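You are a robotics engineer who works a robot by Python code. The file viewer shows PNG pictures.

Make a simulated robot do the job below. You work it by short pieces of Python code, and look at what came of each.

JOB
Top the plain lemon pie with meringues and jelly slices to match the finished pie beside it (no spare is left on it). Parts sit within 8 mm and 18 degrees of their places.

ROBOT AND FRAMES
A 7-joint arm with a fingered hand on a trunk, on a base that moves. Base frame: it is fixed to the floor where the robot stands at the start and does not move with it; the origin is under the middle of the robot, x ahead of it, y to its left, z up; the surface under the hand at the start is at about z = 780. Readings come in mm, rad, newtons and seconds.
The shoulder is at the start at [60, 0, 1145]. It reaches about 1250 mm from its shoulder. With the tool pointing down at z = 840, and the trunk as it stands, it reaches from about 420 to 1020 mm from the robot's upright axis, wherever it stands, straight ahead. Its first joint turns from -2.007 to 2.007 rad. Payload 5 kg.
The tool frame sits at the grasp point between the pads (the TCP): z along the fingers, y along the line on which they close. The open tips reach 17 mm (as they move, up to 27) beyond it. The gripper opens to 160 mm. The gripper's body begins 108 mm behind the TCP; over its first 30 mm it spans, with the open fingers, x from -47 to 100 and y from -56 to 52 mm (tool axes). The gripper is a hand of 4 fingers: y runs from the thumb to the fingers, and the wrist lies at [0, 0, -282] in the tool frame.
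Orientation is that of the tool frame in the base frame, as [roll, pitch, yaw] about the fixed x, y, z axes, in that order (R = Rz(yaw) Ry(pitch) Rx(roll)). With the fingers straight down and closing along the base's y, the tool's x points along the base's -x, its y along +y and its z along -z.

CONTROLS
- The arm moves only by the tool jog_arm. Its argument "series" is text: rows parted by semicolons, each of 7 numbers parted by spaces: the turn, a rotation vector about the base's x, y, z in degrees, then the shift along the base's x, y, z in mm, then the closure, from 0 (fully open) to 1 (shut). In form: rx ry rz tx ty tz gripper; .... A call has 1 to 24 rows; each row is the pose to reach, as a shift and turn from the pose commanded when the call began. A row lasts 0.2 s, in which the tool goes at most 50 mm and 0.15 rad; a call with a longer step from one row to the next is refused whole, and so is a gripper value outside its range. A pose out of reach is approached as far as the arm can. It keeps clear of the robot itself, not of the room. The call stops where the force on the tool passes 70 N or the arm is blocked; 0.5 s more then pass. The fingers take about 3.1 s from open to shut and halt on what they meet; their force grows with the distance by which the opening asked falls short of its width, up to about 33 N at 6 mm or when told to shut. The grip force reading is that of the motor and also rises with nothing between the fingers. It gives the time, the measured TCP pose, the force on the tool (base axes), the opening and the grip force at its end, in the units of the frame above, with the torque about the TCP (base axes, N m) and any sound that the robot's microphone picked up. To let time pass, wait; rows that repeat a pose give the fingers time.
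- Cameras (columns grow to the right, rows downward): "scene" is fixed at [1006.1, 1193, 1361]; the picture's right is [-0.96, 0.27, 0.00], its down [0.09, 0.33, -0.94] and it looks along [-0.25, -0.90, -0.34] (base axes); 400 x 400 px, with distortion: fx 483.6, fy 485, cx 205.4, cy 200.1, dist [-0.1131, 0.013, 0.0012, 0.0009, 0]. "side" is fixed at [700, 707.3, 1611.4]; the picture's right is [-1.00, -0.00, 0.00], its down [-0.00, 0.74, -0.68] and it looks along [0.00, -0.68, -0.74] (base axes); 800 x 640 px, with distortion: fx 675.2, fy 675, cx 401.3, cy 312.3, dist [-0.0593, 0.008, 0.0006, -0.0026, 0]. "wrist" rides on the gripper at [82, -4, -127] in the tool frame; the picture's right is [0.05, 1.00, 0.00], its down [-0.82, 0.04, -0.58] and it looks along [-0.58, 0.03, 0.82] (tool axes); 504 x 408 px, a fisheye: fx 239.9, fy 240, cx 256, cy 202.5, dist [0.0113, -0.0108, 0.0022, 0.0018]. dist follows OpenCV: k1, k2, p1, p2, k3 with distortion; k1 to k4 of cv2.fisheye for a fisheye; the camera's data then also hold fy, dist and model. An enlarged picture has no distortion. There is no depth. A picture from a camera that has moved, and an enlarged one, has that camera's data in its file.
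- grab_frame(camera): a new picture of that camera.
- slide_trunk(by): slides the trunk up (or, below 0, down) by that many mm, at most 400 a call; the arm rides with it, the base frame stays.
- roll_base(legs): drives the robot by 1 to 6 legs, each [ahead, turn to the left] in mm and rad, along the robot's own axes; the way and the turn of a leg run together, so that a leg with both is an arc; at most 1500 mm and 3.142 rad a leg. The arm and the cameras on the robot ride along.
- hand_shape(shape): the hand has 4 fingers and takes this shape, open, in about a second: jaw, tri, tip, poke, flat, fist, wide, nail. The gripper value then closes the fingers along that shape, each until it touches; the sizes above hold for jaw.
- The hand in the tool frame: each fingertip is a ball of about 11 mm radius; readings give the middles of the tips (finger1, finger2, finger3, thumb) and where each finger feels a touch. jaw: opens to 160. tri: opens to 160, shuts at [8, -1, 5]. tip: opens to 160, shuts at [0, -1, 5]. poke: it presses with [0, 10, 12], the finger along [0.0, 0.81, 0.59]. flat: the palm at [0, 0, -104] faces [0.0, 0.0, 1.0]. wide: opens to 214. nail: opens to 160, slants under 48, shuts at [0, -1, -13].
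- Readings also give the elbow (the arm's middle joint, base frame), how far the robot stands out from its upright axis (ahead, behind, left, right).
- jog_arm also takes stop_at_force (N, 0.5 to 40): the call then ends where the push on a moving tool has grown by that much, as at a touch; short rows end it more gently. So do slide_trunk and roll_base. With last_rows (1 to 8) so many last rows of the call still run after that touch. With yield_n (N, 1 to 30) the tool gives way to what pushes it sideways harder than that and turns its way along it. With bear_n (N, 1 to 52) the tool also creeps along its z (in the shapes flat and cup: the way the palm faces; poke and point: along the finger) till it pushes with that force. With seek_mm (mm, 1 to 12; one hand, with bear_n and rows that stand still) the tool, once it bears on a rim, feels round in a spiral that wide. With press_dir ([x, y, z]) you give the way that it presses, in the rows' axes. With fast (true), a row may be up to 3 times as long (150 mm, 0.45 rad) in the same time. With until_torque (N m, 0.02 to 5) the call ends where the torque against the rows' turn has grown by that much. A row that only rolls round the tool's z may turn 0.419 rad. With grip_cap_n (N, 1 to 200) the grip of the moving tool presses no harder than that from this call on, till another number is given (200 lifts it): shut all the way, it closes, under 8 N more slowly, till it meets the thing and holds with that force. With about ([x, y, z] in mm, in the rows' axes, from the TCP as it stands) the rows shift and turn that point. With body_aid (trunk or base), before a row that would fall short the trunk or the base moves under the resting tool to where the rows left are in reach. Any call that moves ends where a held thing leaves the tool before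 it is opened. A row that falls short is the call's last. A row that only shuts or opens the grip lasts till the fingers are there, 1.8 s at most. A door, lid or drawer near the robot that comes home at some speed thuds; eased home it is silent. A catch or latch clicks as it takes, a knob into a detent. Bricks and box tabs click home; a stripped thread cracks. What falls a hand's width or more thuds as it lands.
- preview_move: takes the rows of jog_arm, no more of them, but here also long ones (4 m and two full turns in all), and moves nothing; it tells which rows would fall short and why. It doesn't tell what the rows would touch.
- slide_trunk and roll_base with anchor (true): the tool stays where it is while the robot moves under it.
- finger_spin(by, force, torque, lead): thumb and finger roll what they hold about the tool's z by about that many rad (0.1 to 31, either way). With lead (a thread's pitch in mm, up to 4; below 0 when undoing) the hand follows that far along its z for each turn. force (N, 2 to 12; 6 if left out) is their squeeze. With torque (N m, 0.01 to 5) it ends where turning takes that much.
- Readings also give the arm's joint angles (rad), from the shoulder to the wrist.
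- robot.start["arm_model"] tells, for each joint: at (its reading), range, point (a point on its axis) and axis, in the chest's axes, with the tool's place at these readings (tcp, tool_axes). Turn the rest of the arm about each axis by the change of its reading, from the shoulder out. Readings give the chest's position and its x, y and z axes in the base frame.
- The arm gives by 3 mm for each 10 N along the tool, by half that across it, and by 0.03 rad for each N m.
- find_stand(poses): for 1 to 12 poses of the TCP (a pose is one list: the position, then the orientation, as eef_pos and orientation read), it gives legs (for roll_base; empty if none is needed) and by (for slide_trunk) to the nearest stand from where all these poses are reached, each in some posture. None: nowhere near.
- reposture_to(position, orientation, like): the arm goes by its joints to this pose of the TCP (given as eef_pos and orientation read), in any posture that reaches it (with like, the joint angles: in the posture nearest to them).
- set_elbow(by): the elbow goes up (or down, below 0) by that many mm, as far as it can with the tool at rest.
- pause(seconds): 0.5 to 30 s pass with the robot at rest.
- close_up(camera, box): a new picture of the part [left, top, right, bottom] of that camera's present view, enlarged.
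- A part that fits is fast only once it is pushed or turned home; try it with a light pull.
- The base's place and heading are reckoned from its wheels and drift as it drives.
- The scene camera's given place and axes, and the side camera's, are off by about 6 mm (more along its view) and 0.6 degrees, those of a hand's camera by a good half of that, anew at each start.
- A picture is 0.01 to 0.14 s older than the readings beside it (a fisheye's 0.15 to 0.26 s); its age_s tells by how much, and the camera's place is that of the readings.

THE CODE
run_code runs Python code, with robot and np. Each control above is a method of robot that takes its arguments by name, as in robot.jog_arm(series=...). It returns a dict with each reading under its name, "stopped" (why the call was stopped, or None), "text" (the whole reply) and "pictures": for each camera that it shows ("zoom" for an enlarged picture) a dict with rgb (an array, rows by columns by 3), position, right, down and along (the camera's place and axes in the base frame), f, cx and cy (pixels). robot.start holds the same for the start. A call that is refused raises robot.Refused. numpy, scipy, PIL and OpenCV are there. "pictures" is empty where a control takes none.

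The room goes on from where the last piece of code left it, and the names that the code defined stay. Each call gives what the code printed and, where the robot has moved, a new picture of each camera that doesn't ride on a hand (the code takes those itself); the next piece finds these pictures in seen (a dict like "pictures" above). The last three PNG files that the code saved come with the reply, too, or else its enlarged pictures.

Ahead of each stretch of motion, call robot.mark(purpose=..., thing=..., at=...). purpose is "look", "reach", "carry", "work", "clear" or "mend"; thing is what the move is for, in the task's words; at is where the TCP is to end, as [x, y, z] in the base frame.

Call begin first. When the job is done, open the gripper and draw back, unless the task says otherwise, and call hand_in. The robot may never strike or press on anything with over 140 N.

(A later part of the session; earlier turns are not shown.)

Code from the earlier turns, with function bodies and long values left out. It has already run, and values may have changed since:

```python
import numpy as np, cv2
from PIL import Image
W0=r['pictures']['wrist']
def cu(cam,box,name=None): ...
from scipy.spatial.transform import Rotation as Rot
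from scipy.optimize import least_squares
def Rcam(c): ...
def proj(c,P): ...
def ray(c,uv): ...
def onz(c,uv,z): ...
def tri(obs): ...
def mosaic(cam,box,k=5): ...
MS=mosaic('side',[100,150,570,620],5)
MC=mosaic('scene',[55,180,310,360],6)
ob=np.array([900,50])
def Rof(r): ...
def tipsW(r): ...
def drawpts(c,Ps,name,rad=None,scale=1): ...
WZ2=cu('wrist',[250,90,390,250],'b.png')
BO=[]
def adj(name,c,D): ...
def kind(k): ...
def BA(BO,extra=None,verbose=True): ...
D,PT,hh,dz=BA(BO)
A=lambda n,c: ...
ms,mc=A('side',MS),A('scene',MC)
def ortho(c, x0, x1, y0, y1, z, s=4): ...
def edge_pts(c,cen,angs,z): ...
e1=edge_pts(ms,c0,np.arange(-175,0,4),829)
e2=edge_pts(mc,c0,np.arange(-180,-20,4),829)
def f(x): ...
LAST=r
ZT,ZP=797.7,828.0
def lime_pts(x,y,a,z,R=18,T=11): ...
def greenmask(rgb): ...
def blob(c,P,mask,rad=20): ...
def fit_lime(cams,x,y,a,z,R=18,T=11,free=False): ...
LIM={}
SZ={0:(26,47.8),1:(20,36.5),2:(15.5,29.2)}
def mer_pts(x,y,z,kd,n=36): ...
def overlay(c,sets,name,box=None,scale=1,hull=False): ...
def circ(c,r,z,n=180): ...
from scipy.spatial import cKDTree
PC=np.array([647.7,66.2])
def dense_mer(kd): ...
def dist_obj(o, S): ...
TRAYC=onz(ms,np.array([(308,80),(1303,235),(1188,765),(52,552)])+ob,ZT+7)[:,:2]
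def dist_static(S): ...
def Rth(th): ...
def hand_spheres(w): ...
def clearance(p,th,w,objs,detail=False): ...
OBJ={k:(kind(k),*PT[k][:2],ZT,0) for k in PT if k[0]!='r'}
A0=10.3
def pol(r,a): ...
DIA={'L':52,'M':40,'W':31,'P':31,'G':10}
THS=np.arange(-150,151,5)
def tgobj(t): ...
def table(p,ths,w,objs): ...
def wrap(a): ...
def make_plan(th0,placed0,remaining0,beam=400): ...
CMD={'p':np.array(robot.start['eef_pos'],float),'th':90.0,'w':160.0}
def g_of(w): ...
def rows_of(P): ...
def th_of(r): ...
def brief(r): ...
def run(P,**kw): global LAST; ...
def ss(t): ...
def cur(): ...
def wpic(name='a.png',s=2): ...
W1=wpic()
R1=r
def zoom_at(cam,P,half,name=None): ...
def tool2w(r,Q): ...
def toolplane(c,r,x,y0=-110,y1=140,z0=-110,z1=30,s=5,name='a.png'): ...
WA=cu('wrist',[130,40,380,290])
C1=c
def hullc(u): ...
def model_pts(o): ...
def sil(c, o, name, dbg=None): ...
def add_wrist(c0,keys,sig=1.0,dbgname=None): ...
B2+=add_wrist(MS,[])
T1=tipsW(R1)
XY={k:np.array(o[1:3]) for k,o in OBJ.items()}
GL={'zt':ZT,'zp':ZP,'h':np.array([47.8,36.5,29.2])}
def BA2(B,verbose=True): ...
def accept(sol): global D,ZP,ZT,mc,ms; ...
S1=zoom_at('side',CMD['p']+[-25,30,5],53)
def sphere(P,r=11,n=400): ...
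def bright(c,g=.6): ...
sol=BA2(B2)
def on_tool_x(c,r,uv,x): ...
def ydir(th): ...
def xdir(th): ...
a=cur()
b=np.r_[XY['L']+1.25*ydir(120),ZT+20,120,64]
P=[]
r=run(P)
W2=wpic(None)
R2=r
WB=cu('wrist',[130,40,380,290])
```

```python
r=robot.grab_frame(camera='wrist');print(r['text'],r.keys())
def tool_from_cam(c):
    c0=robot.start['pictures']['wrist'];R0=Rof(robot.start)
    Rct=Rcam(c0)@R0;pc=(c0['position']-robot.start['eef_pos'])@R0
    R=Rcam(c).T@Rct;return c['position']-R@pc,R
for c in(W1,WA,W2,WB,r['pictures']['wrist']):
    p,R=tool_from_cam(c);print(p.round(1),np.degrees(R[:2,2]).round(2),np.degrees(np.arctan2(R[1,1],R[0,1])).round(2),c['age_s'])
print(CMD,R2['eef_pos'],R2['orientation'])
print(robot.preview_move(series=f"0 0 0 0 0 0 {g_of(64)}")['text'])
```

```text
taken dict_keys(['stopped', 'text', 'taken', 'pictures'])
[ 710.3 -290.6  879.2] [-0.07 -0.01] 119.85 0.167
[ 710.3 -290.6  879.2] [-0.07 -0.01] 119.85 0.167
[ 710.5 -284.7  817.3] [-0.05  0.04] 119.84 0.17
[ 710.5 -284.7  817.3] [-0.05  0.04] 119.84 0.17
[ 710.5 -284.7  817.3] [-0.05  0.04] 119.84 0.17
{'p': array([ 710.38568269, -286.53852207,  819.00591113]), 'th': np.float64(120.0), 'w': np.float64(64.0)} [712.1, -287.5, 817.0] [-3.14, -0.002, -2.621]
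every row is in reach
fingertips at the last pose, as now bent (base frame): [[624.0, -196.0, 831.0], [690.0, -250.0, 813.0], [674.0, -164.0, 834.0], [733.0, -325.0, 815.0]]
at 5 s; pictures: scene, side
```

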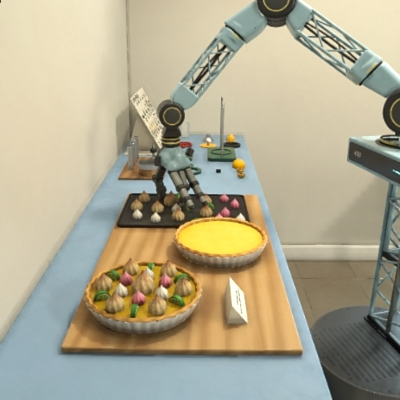

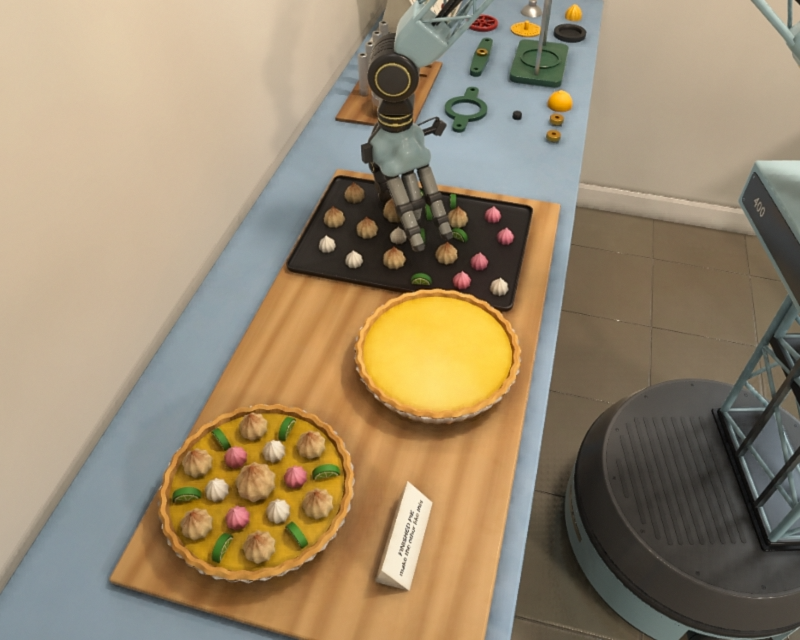

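```python
q=cur();q[4]=0
r=run([q],grip_cap_n=4);print(r['text'])
WB=cu('wrist',[130,40,380,290],'a.png')
```

```text
t 6.4 pos [711.9, -287.5, 817.1] th 119.8 tilt (-0.05 -0.14) w 46.8 gf 4.2 F [0.3, 0.5, -0.2] tips [0.6, 31.6, 6.2] [0.8, -36.3, 4.5] stop None
   > mean force: [0.06, -0.06, -0.14]
   > touch: [-, [-1.6, 24.3, 5.4], -, [0.1, -25.2, 3.5]]
   > joints allow a turn about the tool's z of: [6.283, -1.222]
time: 6.4
eef_pos: [711.9, -287.5, 817.1]
orientation: [-3.14, -0.002, -2.621]
ft_force: [0.3, 0.5, -0.2]
mean force: [0.06, -0.06, -0.14]
ft_torque: [-0.03, 0.02, -0.03]
width: 46.8
grasp_force: 4.2
shape: tip
fingertips: [[29.9, 115.9, -6.5], [0.6, 31.6, 6.2], [-30.0, 116.0, -7.4], [0.8, -36.3, 4.5]]
touch: [-, [-1.6, 24.3, 5.4], -, [0.1, -25.2, 3.5]]
joint angles: [0.674, 0.883, 0.37, 1.658, -0.457, 0.689, -2.161]
elbow: [390.2, -243.6, 1431.6]
joints allow a turn about the tool's z of: [6.283, -1.222]
trunk travel left (down, up): [-500.0, 490.0]
robot x, y, heading: [-0.9, 1.8, -0.003]
stands out: [768.0, 310.0, 350.0, 370.0]
chest position: [0.4, 1.3, 1144.2]
chest axes: [[1.0, 0.0, -0.0001], [0.0, 1.0, 0.0001], [0.0001, -0.0001, 1.0]]
at 6 s; pictures: scene, side, a.png
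```

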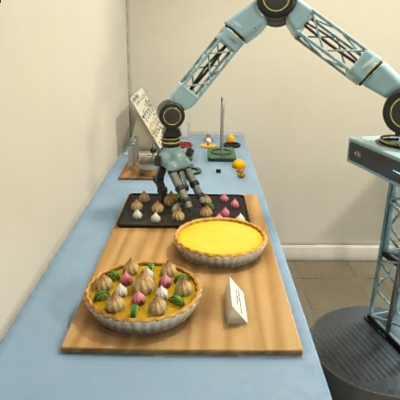

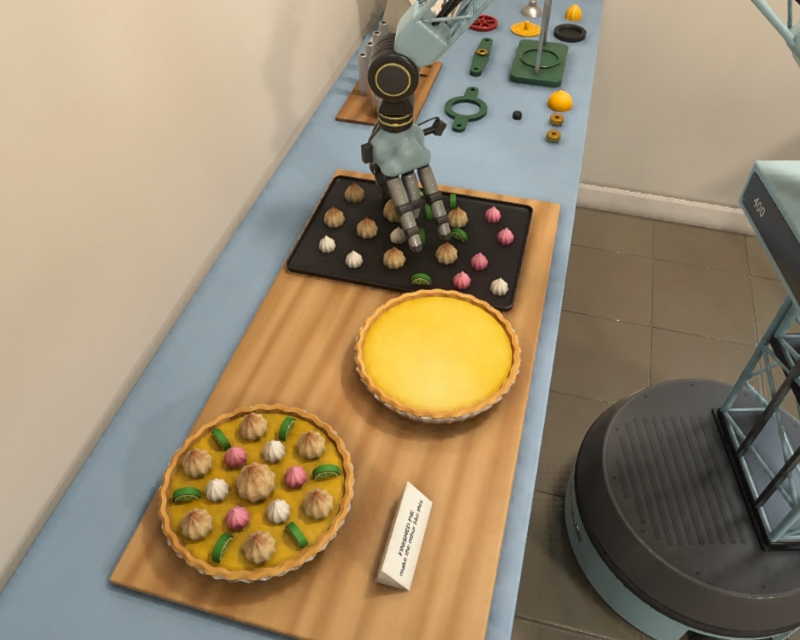

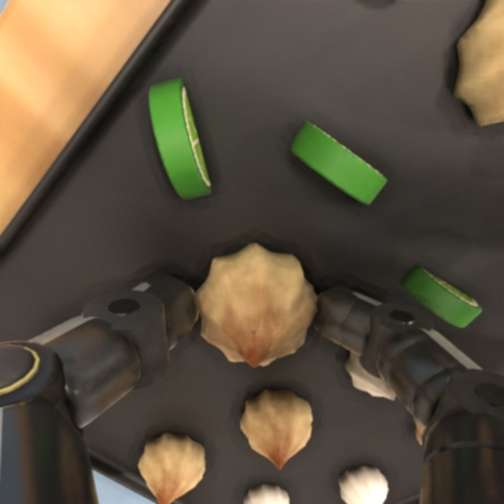

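```python
def f(x): return np.r_[np.hypot(*(onz(ms,e1,ZP)[:,:2]-x[:2]).T)-x[2],np.hypot(*(onz(mc,e2,ZP)[:,:2]-x[:2]).T)-x[2]]
s=least_squares(f,[*PC,111],loss='soft_l1',f_scale=.4);print(s.x,np.median(abs(s.fun)));PC=s.x[:2].copy()
RC=np.mean([XY[k] for k in XY if k[0]=='r'],0)
for k in XY:
    if k[0]=='r': d=XY[k]-RC;print(k,round(np.hypot(*d),1),round(np.degrees(np.arctan2(d[1],d[0]))%60,1),end=' | ')
def arc(a,b,ztop,w_mid=None,vmax=46,nmin=6,up=.3,dn=.3):
    # one flowing path: straight up out of the parts, over, straight down
    s=np.linspace(0,1,600);P=np.zeros((600,5))
    h=ss((s-up*.6)/(1-up*.6-dn*.6))
    for j in(0,1,3): P[:,j]=a[j]+(b[j]-a[j])*h
    P[:,2]=a[2]+(ztop-a[2])*np.sin(np.clip(s/up,0,1)*np.pi/2)+(b[2]-ztop)*(1-np.sin(np.clip((1-s)/dn,0,1)*np.pi/2))
    P[:,4]=a[4]+(b[4]-a[4])*ss((s-up*.7)/(1-up*.7-dn))
    d=np.diff(P,axis=0);dt=np.maximum(np.linalg.norm(d[:,:3],axis=1)/vmax,np.abs(d[:,3])/8.2)
    L=np.r_[0,np.cumsum(np.linalg.norm(d[:,:3],axis=1))];Lm=(L[1:]+L[:-1])/2
    v=np.minimum(np.sqrt(2*9*Lm+16),np.sqrt(2*7*(L[-1]-Lm)+9))
    dt=np.maximum(dt,np.diff(L)/v);T=np.r_[0,np.cumsum(dt)];n=max(nmin,int(np.ceil(T[-1])))
    tt=np.arange(1,n+1)/n*T[-1]
    return np.array([np.interp(tt,T,P[:,j]) for j in range(5)]).T
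a=cur();b=np.r_[PC+1.25*ydir(120),ZP+19+12,120,0]
P=arc(a,b,892,dn=.2);print(P.round(0))
robot.mark(purpose='carry',thing='large meringue',at=[*b[:2],ZP+19])
r=run(P);R3=r
W3=wpic(None)
overlay(A('wrist',W3),[circ(PC,111.5,ZP),circ(PC,118,ZP+9),circ(PC,1,ZP,5)],'a.png',None,2.5)
zoom_at('scene',CMD['p'],33,'b.png');
```

```text
[649.71484697  68.38044399 111.87220709] 0.35135461974824267
rL 0.7 29.5 | rMa 86.6 40.1 | rMb 86.4 40.4 | rMc 85.8 40.7 | rMd 86.3 40.3 | rMe 86.2 40.4 | rMf 86.5 40.2 | rPa 50.3 10.2 | rPc 50.1 10.6 | rPe 50.7 10.5 | rWb 49.7 10.2 | rWd 50.5 9.6 | rWf 50.3 10.9 | [[ 710. -287.  827.  120.    0.]
 [ 710. -287.  845.  120.    0.]
 [ 710. -287.  871.  120.    0.]
 [ 707. -265.  892.  120.    0.]
 [ 699. -223.  892.  120.    0.]
 [ 692. -178.  892.  120.    0.]
 [ 684. -133.  892.  120.    0.]
 [ 676.  -88.  892.  120.    0.]
 [ 668.  -43.  892.  120.    0.]
 [ 661.   -2.  892.  120.    0.]
 [ 656.   31.  892.  120.    0.]
 [ 651.   58.  892.  120.    0.]
 [ 649.   69.  880.  120.    0.]
 [ 649.   69.  867.  120.    0.]
 [ 649.   69.  860.  120.    0.]]
t 9.9 pos [650.0, 69.3, 860.6] th 119.8 tilt (-0.05 -0.14) w 46.8 gf 4.0 F [-0.4, -0.4, -0.5] tips [0.6, 31.6, 6.2] [0.8, -36.3, 4.5] stop None
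   > touch: [-, [-0.8, 23.5, 6.7], -, [-0.2, -25.8, 3.7]]
   > joints allow a turn about the tool's z of: [5.934, -1.92]
at 10 s; pictures: scene, side, a.png, b.png
```

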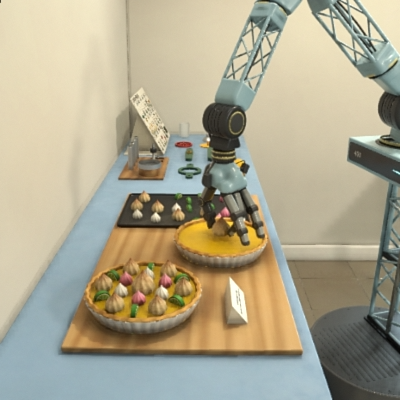

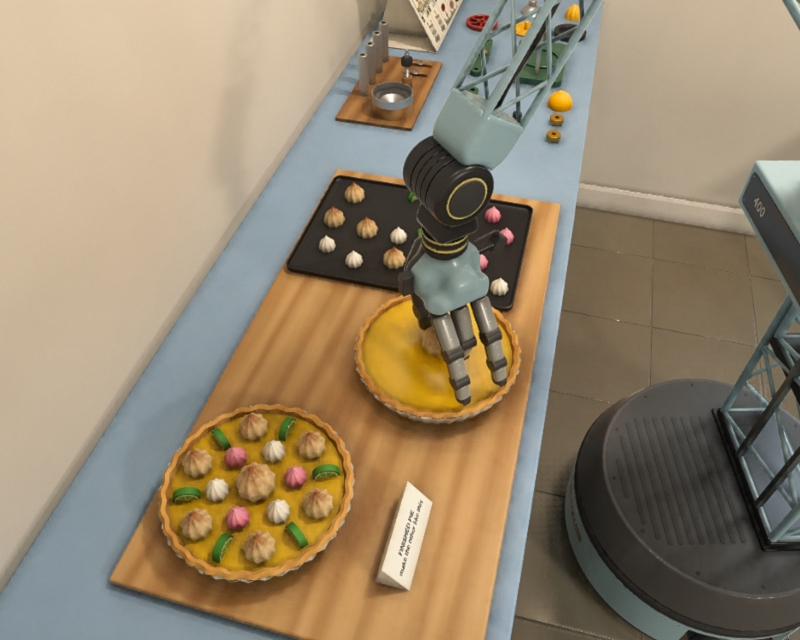

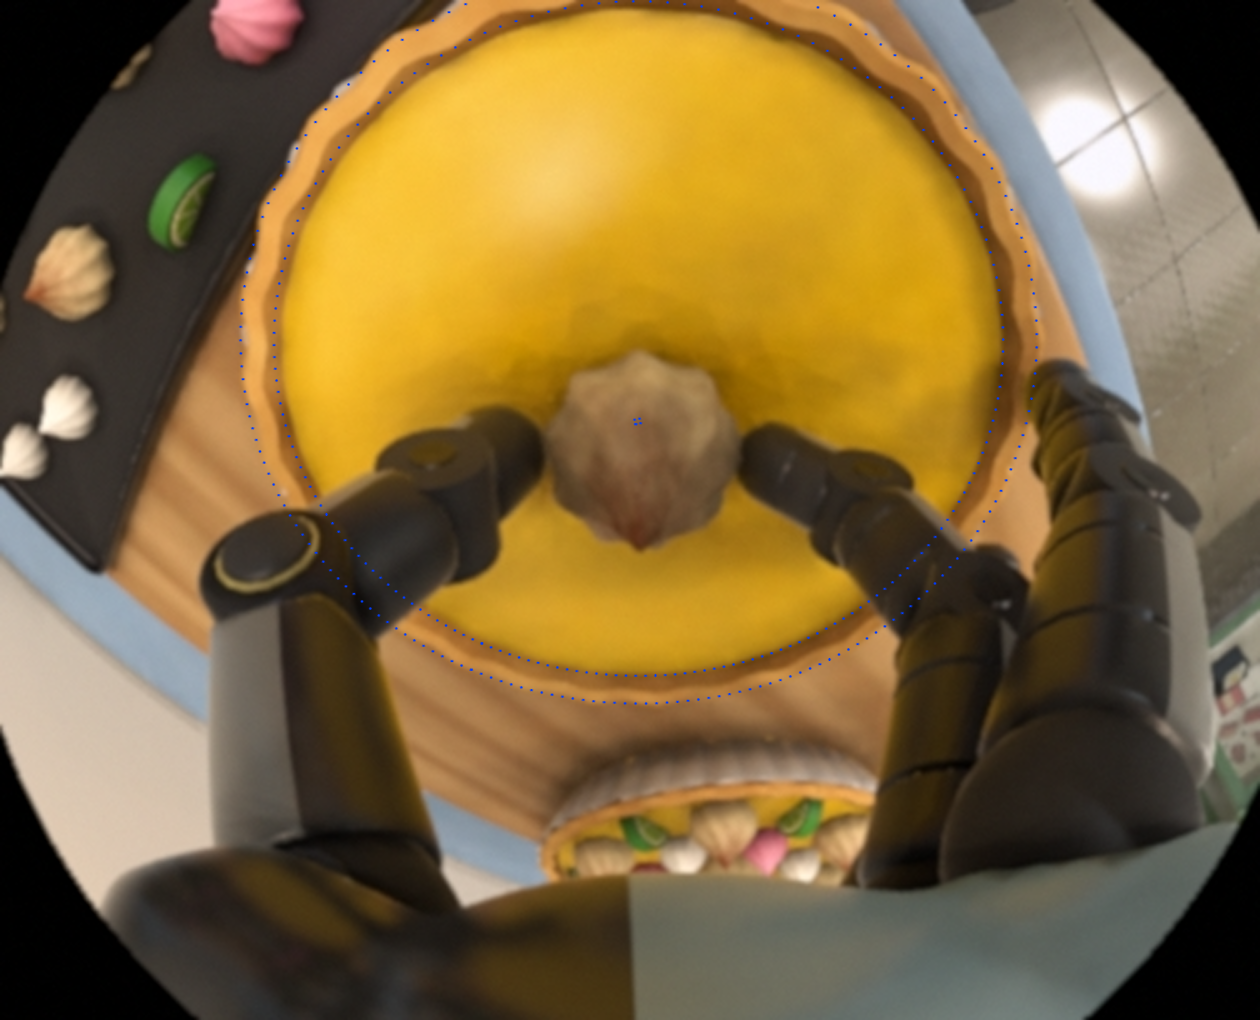

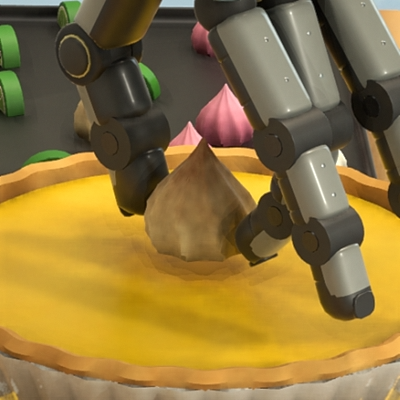

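```python
w3=A('wrist',W3)
def pie_edge(c,angs,z):
    im=cv2.GaussianBlur(c['rgb'],(0,0),.6).astype(np.float32);out=[]
    for a in np.radians(angs):
        r=np.arange(104,117,.2);u=proj(c,np.c_[PC[0]+r*np.cos(a),PC[1]+r*np.sin(a),np.full(len(r),z)]).astype(np.float32)
        if u.min()<2: continue
        p=cv2.remap(im,u[None,:,0],u[None,:,1],cv2.INTER_CUBIC)[0];g=p[:,1]-p[:,2];i=np.argmin(np.gradient(cv2.GaussianBlur(g,(0,0),3).ravel()));out.append(u[i])
    return np.array(out)
e3=pie_edge(w3,np.r_[np.arange(135,290,4),np.arange(0,55,4)],ZP)
s=least_squares(lambda x:np.hypot(*(onz(w3,e3,ZP)[:,:2]-x[:2]).T)-x[2],[*PC,111],loss='soft_l1',f_scale=.4);print('pie from wrist',s.x,np.median(abs(s.fun)),tool_from_cam(W3)[0],CMD['p'])
a=cur();P=[a+[0,0,-d,0,0] for d in(4,8,10,12,13.5,15)]
robot.mark(purpose='carry',thing='large meringue',at=[*a[:2],ZP+18])
r=run(P,stop_at_force=1.5)
zoom_at('scene',CMD['p'],33,'b.png');
```

```text
pie from wrist [649.36897829  69.42329093 109.48356899] 0.1692459158289239 [647.70204596  69.96814561 861.0110081 ] [649.08984697  69.46297575 860.35155123]
t 11.5 pos [649.6, 69.5, 848.9] th 119.8 tilt (-0.05 -0.14) w 46.7 gf 3.1 F [-0.8, -1.3, 0.3] tips [0.6, 31.6, 6.2] [0.1, -35.3, 3.8] stop stopped in row 6: the force on the tool changed by as much as was asked; the commanded pose now lies on the row's line, as far along as the tool got
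   > touch: [-, [-1.4, 24.5, 5.8], -, [-0.4, -26.4, 4.6]]
   > joints allow a turn about the tool's z of: [5.934, -1.92]
   > stopped in row 6: the force on the tool changed by as much as was asked; the commanded pose now lies on the row's line, as far along as the tool got
at 12 s; pictures: scene, side, b.png
```

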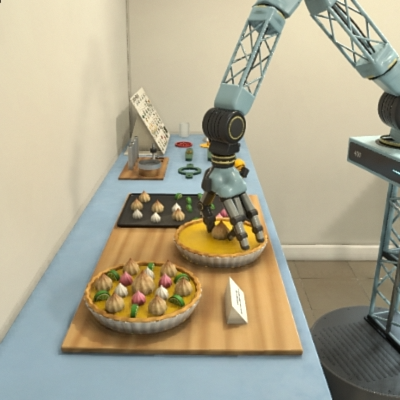

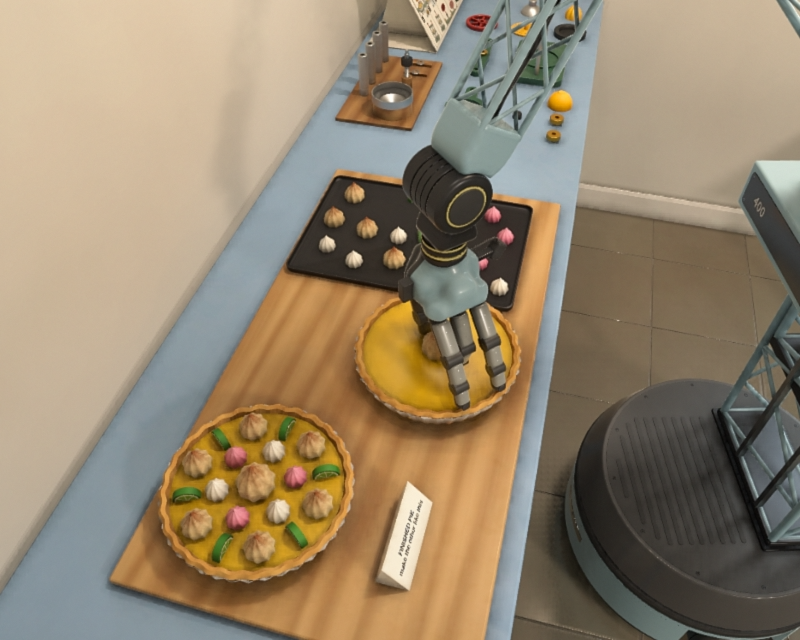

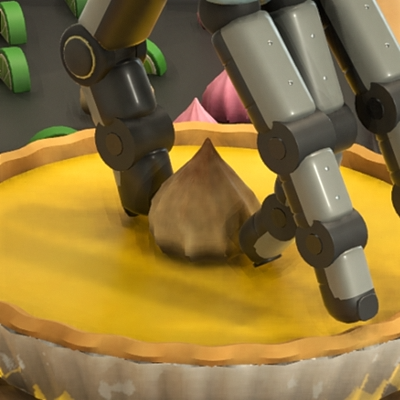

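```python
def cmd_from_preview():
    t=robot.preview_move(series=f"0 0 0 0 0 0 {g_of(CMD['w'])}")['text']
    import ast
    T=np.array(ast.literal_eval(t.split('(base frame): ')[1].split('\n')[0]));return (T-np.array(LAST['fingertips'])@Rth(CMD['th']).T).mean(0)
CMD['th']=120.0;print(cmd_from_preview(),CMD)
# wrist camera in the tool frame, free of reading noise
c0=robot.start['pictures']['wrist']
RCT=Rot.from_matrix([Rcam(c)@Rof(r) for c,r in((c0,robot.start),(W1,R1),(W2,R2),(W3,R3))]).mean().as_matrix()
print([((c['position']-r['eef_pos'])@Rof(r)).round(1) for c,r in((c0,robot.start),(W1,R1),(W2,R2),(W3,R3))])
def toolcam(c):
    o=dict(c);o['position']=np.array([82.3,-4.2,-127.2]);o['right'],o['down'],o['along']=RCT;return A('wrist',o)
def tx(c,uv,x): c=toolcam(c);d=ray(c,uv)[0];return (c['position']+d*(x-c['position'][0])/d[0]).round(1)
print('w47 fDIP',tx(W3,np.array((868,467))/2.5,13),'fPIP',tx(W3,np.array((992,575))/2.5,14),'tDIP',tx(W3,np.array((433,453))/2.5,14),'tMP',tx(W3,np.array((262,556))/2.5,17),R3['fingertips'])
print('w68 fDIP',tx(WA,np.array((1178,513))/3+[40,150],13),'tDIP',tx(WA,np.array((165,470))/3+[40,150],14),'tMP',tx(W1,np.array((192,447))/2,17),R1['fingertips'])
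print('w160 tMP',tx(W0,np.array((250,557))/2.5,17))
WB=cu('wrist',[80,100,420,300]);overlay(bright(toolcam(WB),.5),[sphere(np.array(p)) for p in LAST['fingertips']],'a.png',None,2.5,True)
c=zoom_at('scene',CMD['p']+[0,0,20],33);overlay(bright(A('scene',c)),[sphere(p) for p in CMD['p']+np.array(LAST['fingertips'])@Rth(120).T]+[mer_pts(*PC,ZP,0)],'b.png',None,3,True);C2=c
```

```text
[649.04084936  69.09592583 848.95      ] {'p': array([649.6,  69.5, 848.9]), 'th': 120.0, 'w': np.float64(0.0)}
[array([  82.5,   -4.9, -127.4]), array([  81.6,   -4.9, -128.4]), array([  82.7,   -2. , -127.5]), array([  84.2,   -3.5, -127.7])]
w47 fDIP [ 13.   49.1 -11.5] fPIP [ 14.   62.5 -48.2] tDIP [ 14.  -44.1 -15.6] tMP [ 17.  -63.4 -54.2] [[29.6, 106.1, -1.0], [0.6, 31.6, 6.2], [-30.4, 106.1, -1.2], [0.8, -36.3, 4.5]]
w68 fDIP [ 13.   59.6 -14.8] tDIP [ 14.  -53.  -16.9] tMP [ 17.  -67.5 -55.4] [[29.7, 124.2, -16.0], [0.0, 43.7, 5.9], [-29.9, 124.8, -14.5], [-0.1, -47.2, 4.6]]
w160 tMP [ 17.  -65.7 -54.7]
at 12 s; pictures: scene, side, a.png, b.png
```

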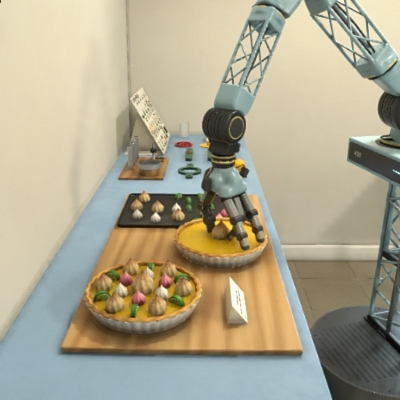

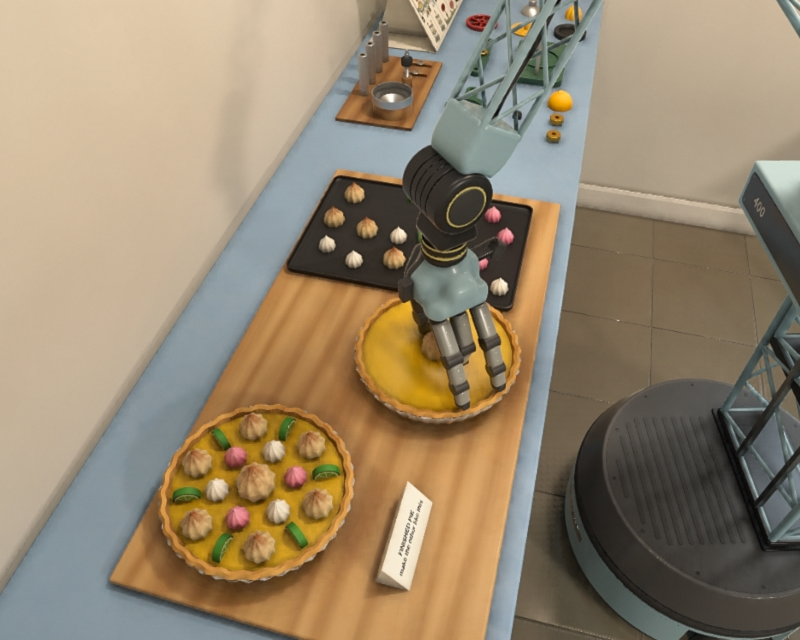

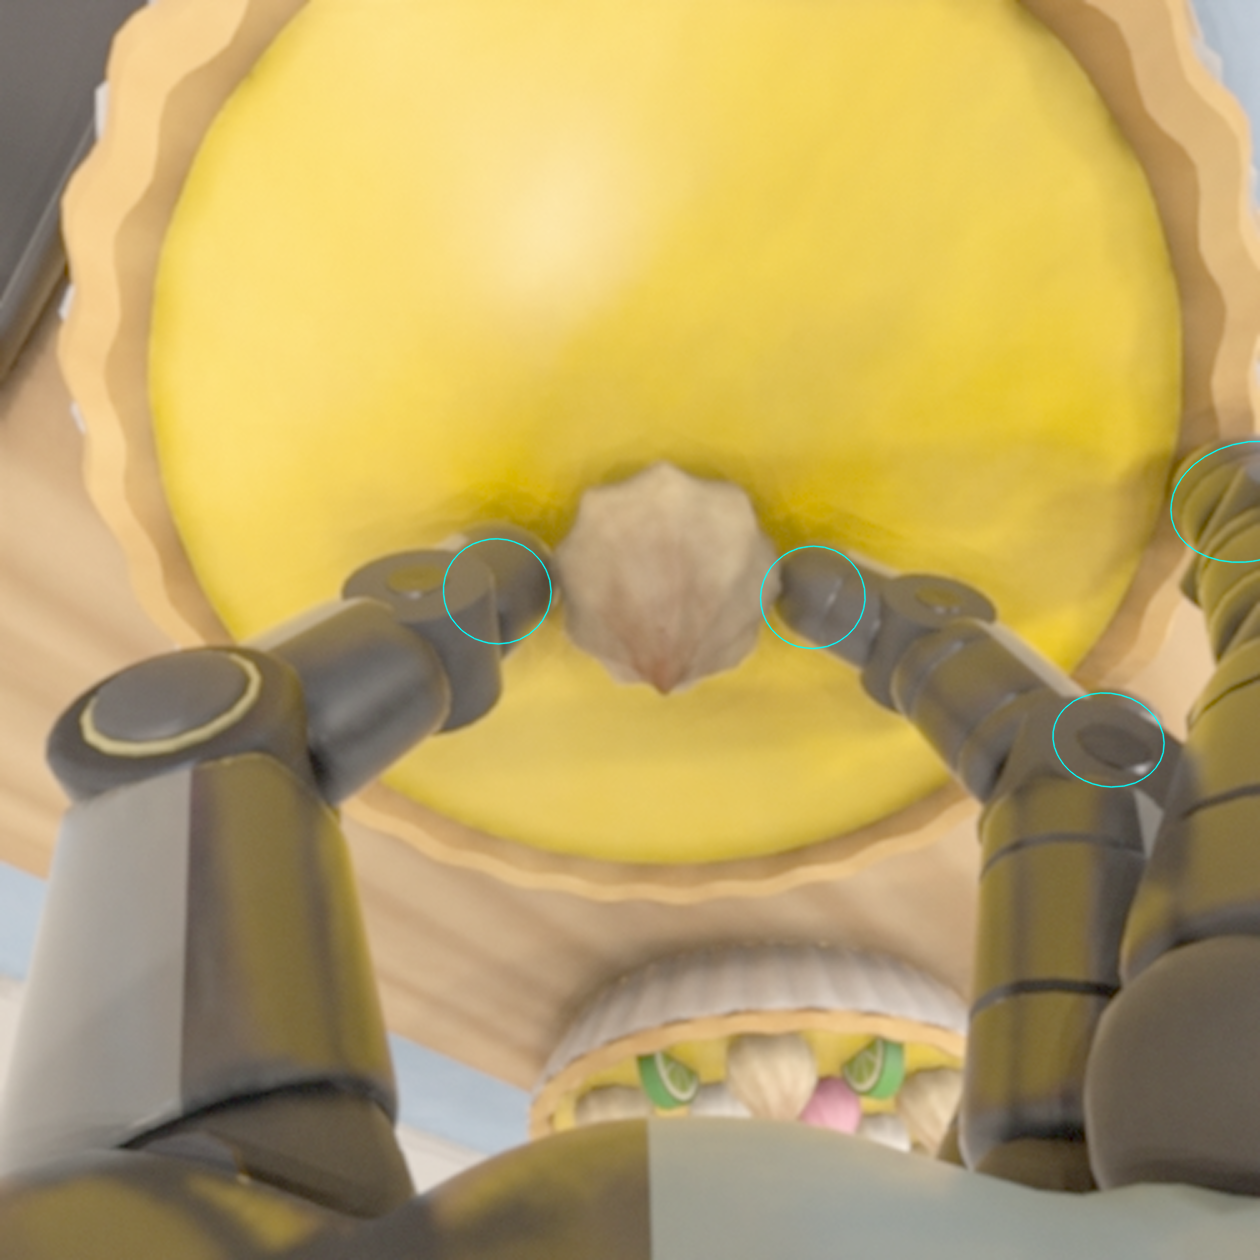

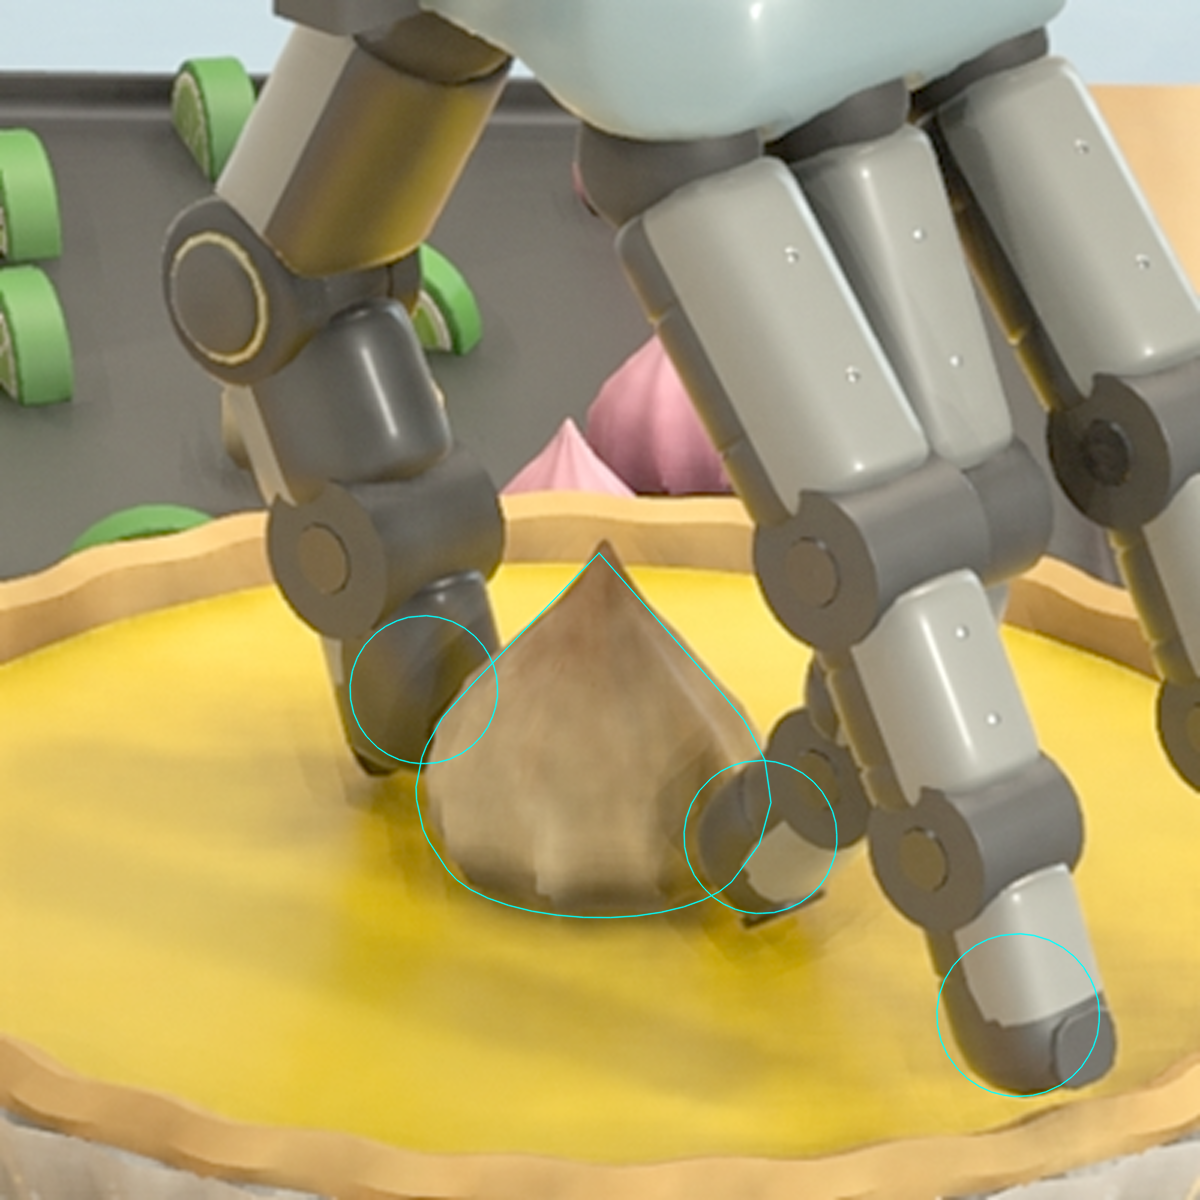

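```python
for r in(R1,R2,R3,LAST): print(r['time'],r['width'],r['fingertips'],r.get('touch'))
for w in(160,100,64,40,20,0): print(w,robot.preview_move(series=f"0 0 0 0 0 0 {g_of(w)}")['text'].split('\n')[-1])
```

```text
3.4 67.9 [[29.7, 124.2, -16.0], [0.0, 43.7, 5.9], [-29.9, 124.8, -14.5], [-0.1, -47.2, 4.6]] None
4.9 63.3 [[29.8, 121.8, -11.7], [-0.1, 41.6, 6.5], [-29.9, 124.8, -14.5], [0.2, -43.9, 3.6]] None
9.9 46.8 [[29.6, 106.1, -1.0], [0.6, 31.6, 6.2], [-30.4, 106.1, -1.2], [0.8, -36.3, 4.5]] [None, [-0.8, 23.5, 6.7], None, [-0.2, -25.8, 3.7]]
11.5 46.7 [[29.6, 106.1, -1.0], [0.6, 31.6, 6.2], [-30.4, 106.1, -1.2], [0.1, -35.3, 3.8]] [None, [-1.4, 24.5, 5.8], None, [-0.4, -26.4, 4.6]]
160 fingertips at the last pose, as now bent (base frame): [[570.0, 146.0, 850.0], [633.0, 97.0, 843.0], [622.0, 176.0, 850.0], [667.0, 38.0, 845.0]]
100 fingertips at the last pose, as now bent (base frame): [[570.0, 146.0, 850.0], [633.0, 97.0, 843.0], [622.0, 176.0, 850.0], [667.0, 38.0, 845.0]]
64 fingertips at the last pose, as now bent (base frame): [[570.0, 146.0, 850.0], [633.0, 97.0, 843.0], [622.0, 176.0, 850.0], [667.0, 38.0, 845.0]]
40 fingertips at the last pose, as now bent (base frame): [[570.0, 146.0, 850.0], [633.0, 97.0, 843.0], [622.0, 176.0, 850.0], [667.0, 38.0, 845.0]]
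20 fingertips at the last pose, as now bent (base frame): [[570.0, 146.0, 850.0], [633.0, 97.0, 843.0], [622.0, 176.0, 850.0], [667.0, 38.0, 845.0]]
0 fingertips at the last pose, as now bent (base frame): [[570.0, 146.0, 850.0], [633.0, 97.0, 843.0], [622.0, 176.0, 850.0], [667.0, 38.0, 845.0]]
at 12 s; pictures: scene, side
```

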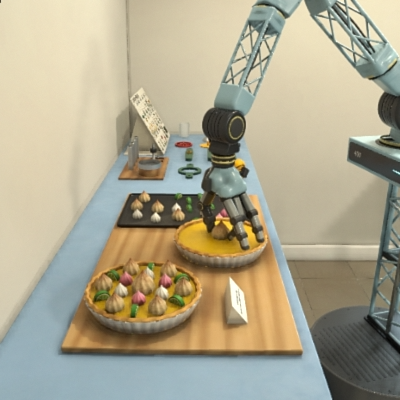

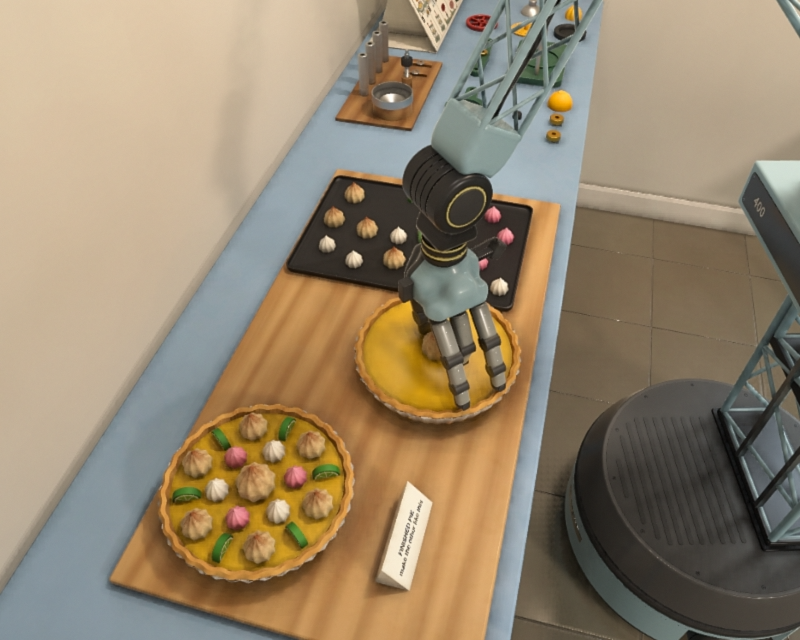

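```python
CMD['p']=np.array([649.09,69.4,848.95])
TG={'c':('L',PC.copy(),0)}
for i in range(6):
    TG[f's{i}']=('W' if i%2==0 else 'P',pol(50.2,A0+60*i),A0+60*i)
    TG[f'm{i}']=('M',pol(86.3,A0+30+60*i),A0+30+60*i)
    TG[f'g{i}']=('G',pol(89,A0+60*i),A0+60*i)
SZ={0:(25.5,48.2),1:(19.6,36.7),2:(15.3,29.2)}
def dense_mer(kd):
    R,H=SZ[kd];h=np.linspace(0,1,40);r=np.interp(h,[0,.2,.32,.42,.52,1],[.92,1,.98,.88,.73,0])
    a=np.linspace(0,2*np.pi,90,endpoint=False)
    return np.concatenate([np.c_[R*ri*np.cos(a),R*ri*np.sin(a),np.full(90,H*hi)] for hi,ri in zip(h,r)])
TM={k:cKDTree(dense_mer(k)) for k in range(3)}
PCEN=np.array([0,-1.3,5.2])
def Rt(th,al=0,be=0): return Rth(th)@Rot.from_euler('x',-al,degrees=True).as_matrix()@Rot.from_euler('y',be,degrees=True).as_matrix()
def hand_spheres(w,wc=None):
    S=[];wc=w if wc is None else wc
    sf=np.radians(np.interp(w,[10,47,68],[50,41,35]));st=np.radians(np.interp(w,[10,47,68],[37,23,15]))
    for y,z,s,sl,r0,L,s2 in((w/2+9.5,6.2,1,sf,10.7,25,sf-.38),(-w/2-12.5,4.3,-1,st,11.8,22,st+.05)):
        for t in(0,.33,.66,1): S.append([0,y+s*t*L*np.sin(sl),z-t*L*np.cos(sl),r0+t*1.3])
        for t in(12,24): S.append([0,y+s*(L*np.sin(sl)+t*np.sin(s2)),z-L*np.cos(sl)-t*np.cos(s2),r0+1.5])
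    for ww in(wc,w):
        y=np.interp(ww,[0,64],[106,123]);z=np.interp(ww,[0,64],[-1,-12])
        for x in(30,-30):
            for t in(0,15,30): S.append([x,y-t*.5,z-t*.87,11+t/20])
    return np.array(S)
def dist_static(S):
    r=np.hypot(*(S[:,:2]-PC).T)
    d1=np.minimum(np.hypot(np.maximum(np.maximum(114-r,r-125),0),np.maximum(S[:,2]-ZP-9.5,0)),np.hypot(np.maximum(np.maximum(111-r,r-125),0),np.maximum(S[:,2]-ZP-1,0)))
    d1=np.where((r<125)&(S[:,2]<ZP),0,d1)
    d=np.full(len(S),1e9)
    for i in range(4):
        a,b=TRAYC[i],TRAYC[(i+1)%4];t=np.clip((S[:,:2]-a)@(b-a)/((b-a)@(b-a)),0,1)
        dd=np.linalg.norm(S[:,:2]-a-t[:,None]*(b-a),axis=1)
        d=np.minimum(d,np.hypot(np.maximum(dd-6,0),np.maximum(S[:,2]-(ZT+7),0)))
    wall=(940+(S[:,1]+527)*0.2655-S[:,0])*0.9665
    return np.minimum(np.minimum(d,d1),wall)
TRAYC=onz(ms,np.array([(308,80),(1303,235),(1188,765),(52,552)])+ob,ZT+7)[:,:2]
def clr(p,R,w,objs,wc=None,n=3):
    # p: pinch centre
    H=hand_spheres(w,wc);S=np.array(p)+(H[:,:3]-PCEN)@R.T
    out={'static':(dist_static(S)-H[:,3])}
    for k,o in objs.items():
        if np.hypot(o[1]-p[0],o[2]-p[1])<190: out[k]=dist_obj(o,S)-H[:,3]
    return sorted([(round(float(v.min()),1),k,int(v.argmin())) for k,v in out.items()])[:n]
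allp={t:tgobj(t) for t in TG}
print('lime last')
for du in(0,4,7):
  for h in(13.5,15.5):
    for al,be in((0,0),(8,0),(8,12),(8,20),(8,-12)):
        print(du,h,al,be,clr([*pol(89+du,A0),ZP+h],Rt(A0+90,al,be),14,{k:o for k,o in allp.items() if k!='g0'},4))
print('M last')
for h in(13.5,16):
    for al,be in((0,0),(4,0)):
        for d in(-8,0,8): print(h,al,be,d,clr([*TG['m0'][1],ZP+h],Rt(A0+120+d,al,be),42,{k:o for k,o in allp.items() if k!='m0'},30))
print('small last')
for d in(-8,0,8): print(d,clr([*TG['s0'][1],ZP+13.5],Rt(A0+90+d,4,0),34,{k:o for k,o in allp.items() if k!='s0' and k[0] in 'cs'},20))
```

```text
lime last
0 13.5 0 0 [(-5.0, 'm0', 2), (-2.9, 'm5', 7), (-0.1, 'static', 12)]
0 13.5 8 0 [(-5.6, 'm5', 8), (-1.8, 'm0', 1), (11.1, 'static', 7)]
0 13.5 8 12 [(-4.3, 'm5', 8), (-1.4, 'm0', 1), (9.4, 'static', 8)]
0 13.5 8 20 [(-3.8, 'm5', 7), (-1.2, 'm0', 1), (7.8, 'static', 8)]
0 13.5 8 -12 [(-7.8, 'm5', 9), (-3.0, 'm0', 3), (8.6, 'static', 12)]
0 15.5 0 0 [(-3.8, 'm0', 2), (-1.7, 'm5', 7), (1.9, 'static', 12)]
0 15.5 8 0 [(-4.3, 'm5', 8), (-0.6, 'm0', 1), (11.8, 'static', 6)]
0 15.5 8 12 [(-3.3, 'm5', 7), (-0.2, 'm0', 1), (10.5, 'static', 7)]
0 15.5 8 20 [(-2.9, 'm5', 7), (-0.0, 'm0', 1), (9.1, 'static', 8)]
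0 15.5 8 -12 [(-6.6, 'm5', 9), (-1.7, 'm0', 3), (10.6, 'static', 12)]
4 13.5 0 0 [(-2.6, 'm0', 2), (-0.8, 'm5', 7), (-0.1, 'static', 12)]
4 13.5 8 0 [(-3.3, 'm5', 8), (0.3, 'm0', 1), (7.5, 'static', 7)]
4 13.5 8 12 [(-1.9, 'm5', 7), (0.8, 'm0', 1), (6.2, 'static', 7)]
4 13.5 8 20 [(-1.4, 'm5', 7), (1.0, 'm0', 1), (4.9, 'static', 8)]
4 13.5 8 -12 [(-5.4, 'm5', 9), (-0.6, 'm0', 2), (7.8, 'static', 6)]
4 15.5 0 0 [(-1.4, 'm0', 2), (0.3, 'm5', 7), (1.9, 'static', 12)]
4 15.5 8 0 [(-2.0, 'm5', 8), (1.4, 'm0', 1), (7.9, 'static', 6)]
4 15.5 8 12 [(-1.0, 'm5', 7), (1.9, 'm0', 1), (7.1, 'static', 7)]
4 15.5 8 20 [(-0.5, 'm5', 7), (2.1, 'm0', 1), (6.2, 'static', 7)]
4 15.5 8 -12 [(-4.1, 'm5', 9), (0.6, 'm0', 2), (8.1, 'static', 6)]
7 13.5 0 0 [(-0.7, 'm0', 2), (0.0, 'static', 12), (1.1, 'm5', 7)]
7 13.5 8 0 [(-1.4, 'm5', 8), (2.1, 'm0', 1), (4.7, 'static', 6)]
7 13.5 8 12 [(0.0, 'm5', 7), (2.7, 'm0', 1), (3.5, 'static', 7)]
7 13.5 8 20 [(0.6, 'm5', 7), (2.6, 'static', 7), (3.0, 'm0', 1)]
7 13.5 8 -12 [(-3.4, 'm5', 9), (1.2, 'm0', 2), (4.8, 'static', 6)]
7 15.5 0 0 [(0.6, 'm0', 2), (2.0, 'm5', 7), (2.0, 'static', 12)]
7 15.5 8 0 [(-0.2, 'm5', 8), (3.2, 'm0', 1), (5.1, 'static', 6)]
7 15.5 8 12 [(0.9, 'm5', 7), (3.7, 'm0', 1), (4.6, 'static', 7)]
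7 15.5 8 20 [(1.4, 'm5', 7), (3.7, 'static', 7), (3.9, 'm0', 1)]
7 15.5 8 -12 [(-2.2, 'm5', 9), (2.4, 'm0', 2), (5.2, 'static', 6)]
M last
13.5 0 0 -8 [(-5.9, 'g0', 7), (-2.0, 'g1', 1), (6.7, 'static', 1)]
13.5 0 0 0 [(-5.2, 'g1', 1), (-3.9, 'g0', 7), (4.7, 'static', 12)]
13.5 0 0 8 [(-7.5, 'g1', 1), (-0.9, 'g0', 7), (4.4, 'static', 12)]
13.5 4 0 -8 [(-7.1, 'g0', 7), (-0.8, 'g1', 1), (8.0, 'static', 0)]
13.5 4 0 0 [(-4.9, 'g0', 7), (-3.9, 'g1', 1), (10.1, 'static', 6)]
13.5 4 0 8 [(-5.9, 'g1', 1), (-2.0, 'g0', 7), (6.2, 'static', 6)]
16 0 0 -8 [(-4.3, 'g0', 7), (-1.1, 'g1', 1), (8.1, 'static', 1)]
16 0 0 0 [(-4.2, 'g1', 1), (-2.6, 'g0', 7), (7.2, 'static', 12)]
16 0 0 8 [(-6.3, 'g1', 1), (0.2, 'g0', 7), (6.9, 'static', 12)]
16 4 0 -8 [(-6.2, 'g0', 7), (0.6, 'g1', 1), (8.9, 'static', 0)]
16 4 0 0 [(-4.2, 'g0', 7), (-2.3, 'g1', 1), (10.7, 'static', 6)]
16 4 0 8 [(-4.0, 'g1', 1), (-1.2, 'g0', 7), (6.7, 'static', 6)]
small last
-8 [(-0.1, 's5', 7), (8.2, 's1', 0), (10.5, 'static', 12)]
0 [(3.0, 's5', 6), (4.8, 's1', 0), (10.5, 'static', 12)]
8 [(1.7, 's1', 1), (6.4, 's5', 6), (11.5, 'static', 15)]
at 12 s; pictures: none, as the robot has not moved
```

```python
for i in range(6):
    TG[f'm{i}']=('M',pol(85,A0+30+60*i),A0+30+60*i)
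    TG[f'g{i}']=('G',pol(90.3,A0+60*i),A0+60*i)
DONE={'L':'c'}
WG={'W':27,'P':27,'M':35,'G':9}   # expected width readings when held
def table(p,ths,w,objs,wc,al=4):
    H=hand_spheres(w,wc);out={}
    S=np.concatenate([np.array(p)+(H[:,:3]-PCEN)@Rt(th,al).T for th in ths]);rr=np.tile(H[:,3],len(ths))
    out['static']=(dist_static(S)-rr).reshape(len(ths),-1).min(1)
    for k,o in objs.items(): out[k]=(dist_obj(o,S)-rr).reshape(len(ths),-1).min(1)
    return out
def make_plan(th0,beam=400):
    placed0=list(DONE.values());remaining0=[k for k in OBJ if k not in DONE]
    PK={};PL={}
    for k in remaining0:
        o=OBJ[k];ths=THS if k[0]!='G' else np.array([t for t in(wrap(o[4]+90),wrap(o[4]-90)) if abs(t)<150])
        PK[k]=(ths,table([o[1],o[2],ZT+13.5],ths,DIA[k[0]]+9,{j:OBJ[j] for j in remaining0 if j!=k},WG[k[0]]-8))
    for t,(ty,p,a) in TG.items():
        if t in placed0: continue
        ths=THS if ty!='G' else np.array([x for x in(wrap(a+90),wrap(a-90)) if abs(x)<165])
        tb=table([*p,ZP+13.5],ths,DIA[ty]+4,{j:tgobj(j) for j in TG if j!=t},WG[ty]-8)
        if ty=='G': tb={k:v*0+20 for k,v in tb.items()}
        PL[t]=(ths,tb)
    pen=lambda c,good:np.maximum(good-c,0)**2*.6+np.maximum(2-c,0)*10
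    rot=lambda d:np.abs(d)*.03+np.maximum(np.abs(d)-70,0)*.25
    st=[(0,th0,frozenset(placed0),frozenset(remaining0),[])]
    for step in range(19-len(placed0)):
        new={}
        for c0,th,pl,rem,hist in st:
            left=[t for t in TG if t not in pl];ph=min('csmg'.index(t[0]) for t in left)
            for t in left:
                if 'csmg'.index(t[0])!=ph: continue
                t2,tb=PL[t];c2=np.min([tb['static']]+[tb[j] for j in pl],0)
                for k in rem:
                    if k[0]!=TG[t][0]: continue
                    t1,ta=PK[k];c1=np.min([ta['static']]+[ta[j] for j in rem if j!=k],0)
                    M=(pen(c1,8)+rot(t1-th))[:,None]+rot(t1[:,None]-t2[None])+pen(c2,7)[None]+np.linalg.norm(np.array(OBJ[k][1:3])-TG[t][1])*.01
                    i1=M.argmin(0);mm=M.min(0)
                    for j in {int(np.argmin(np.where(m,mm,1e9))) for m in(t2<-60,(t2>=-60)&(t2<0),(t2>=0)&(t2<60),t2>=60) if m.any()}:
                        key=(pl|{t},rem-{k},int(t2[j]//30));c=c0+mm[j]
                        if key not in new or new[key][0]>c: new[key]=(c,t2[j],key[0],key[1],hist+[(k,t,round(float(t1[i1[j]]),1),round(float(t2[j]),1),round(float(c1[i1[j]]),1),round(float(c2[j]),1))])
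        st=sorted(new.values(),key=lambda s:s[0])[:beam]
    return st[0]
best=make_plan(120,1200);print(best[0])
for h in best[4]:print(h)
rem={k:o for k,o in OBJ.items() if k[0]=='G' and k!='G6'}
for al in(-8,-4,0,4):
    for dth in(0,15): print(al,dth,clr([*OBJ['G6'][1:3],ZT+13.5],Rt(-104+dth,al),18,{},2))
```

```text
260.3164932588752
('W2', 's4', 120.0, 130.0, 9.0, 7.6)
('P4', 's3', 145.0, 90.0, 8.4, 7.3)
('P2', 's5', 75.0, 70.0, 11.8, 7.9)
('W1', 's2', 30.0, 30.0, 13.1, 7.3)
('P3', 's1', 20.0, -30.0, 10.8, 7.3)
('W3', 's0', -60.0, -80.0, 9.4, 2.8)
('M3', 'm5', -105.0, -105.0, 10.1, 10.4)
('M4', 'm2', -105.0, -105.0, 15.4, 8.6)
('M2', 'm0', -105.0, -55.0, 11.7, 8.2)
('M6', 'm3', -50.0, -50.0, 8.5, 11.0)
('M1', 'm4', -50.0, 0.0, 11.4, 7.7)
('M5', 'm1', 0.0, 5.0, 26.8, 8.2)
('G4', 'g5', 2.3, 40.3, 13.9, 20.0)
('G5', 'g2', 51.7, 40.3, 11.9, 20.0)
('G2', 'g1', 0.9, -19.7, 12.3, 20.0)
('G3', 'g4', -3.5, -19.7, 3.6, 20.0)
('G1', 'g3', -44.8, -79.7, 1.1, 20.0)
('G6', 'g0', -104.4, -79.7, -3.1, 20.0)
-8 0 [(0.7, 'static', 6)]
-8 15 [(1.1, 'static', 6)]
-4 0 [(-0.6, 'static', 6)]
-4 15 [(-0.1, 'static', 6)]
0 0 [(-1.7, 'static', 6)]
0 15 [(-1.3, 'static', 10)]
4 0 [(-2.7, 'static', 6)]
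4 15 [(-4.4, 'static', 11)]
at 12 s; pictures: none, as the robot has not moved
```

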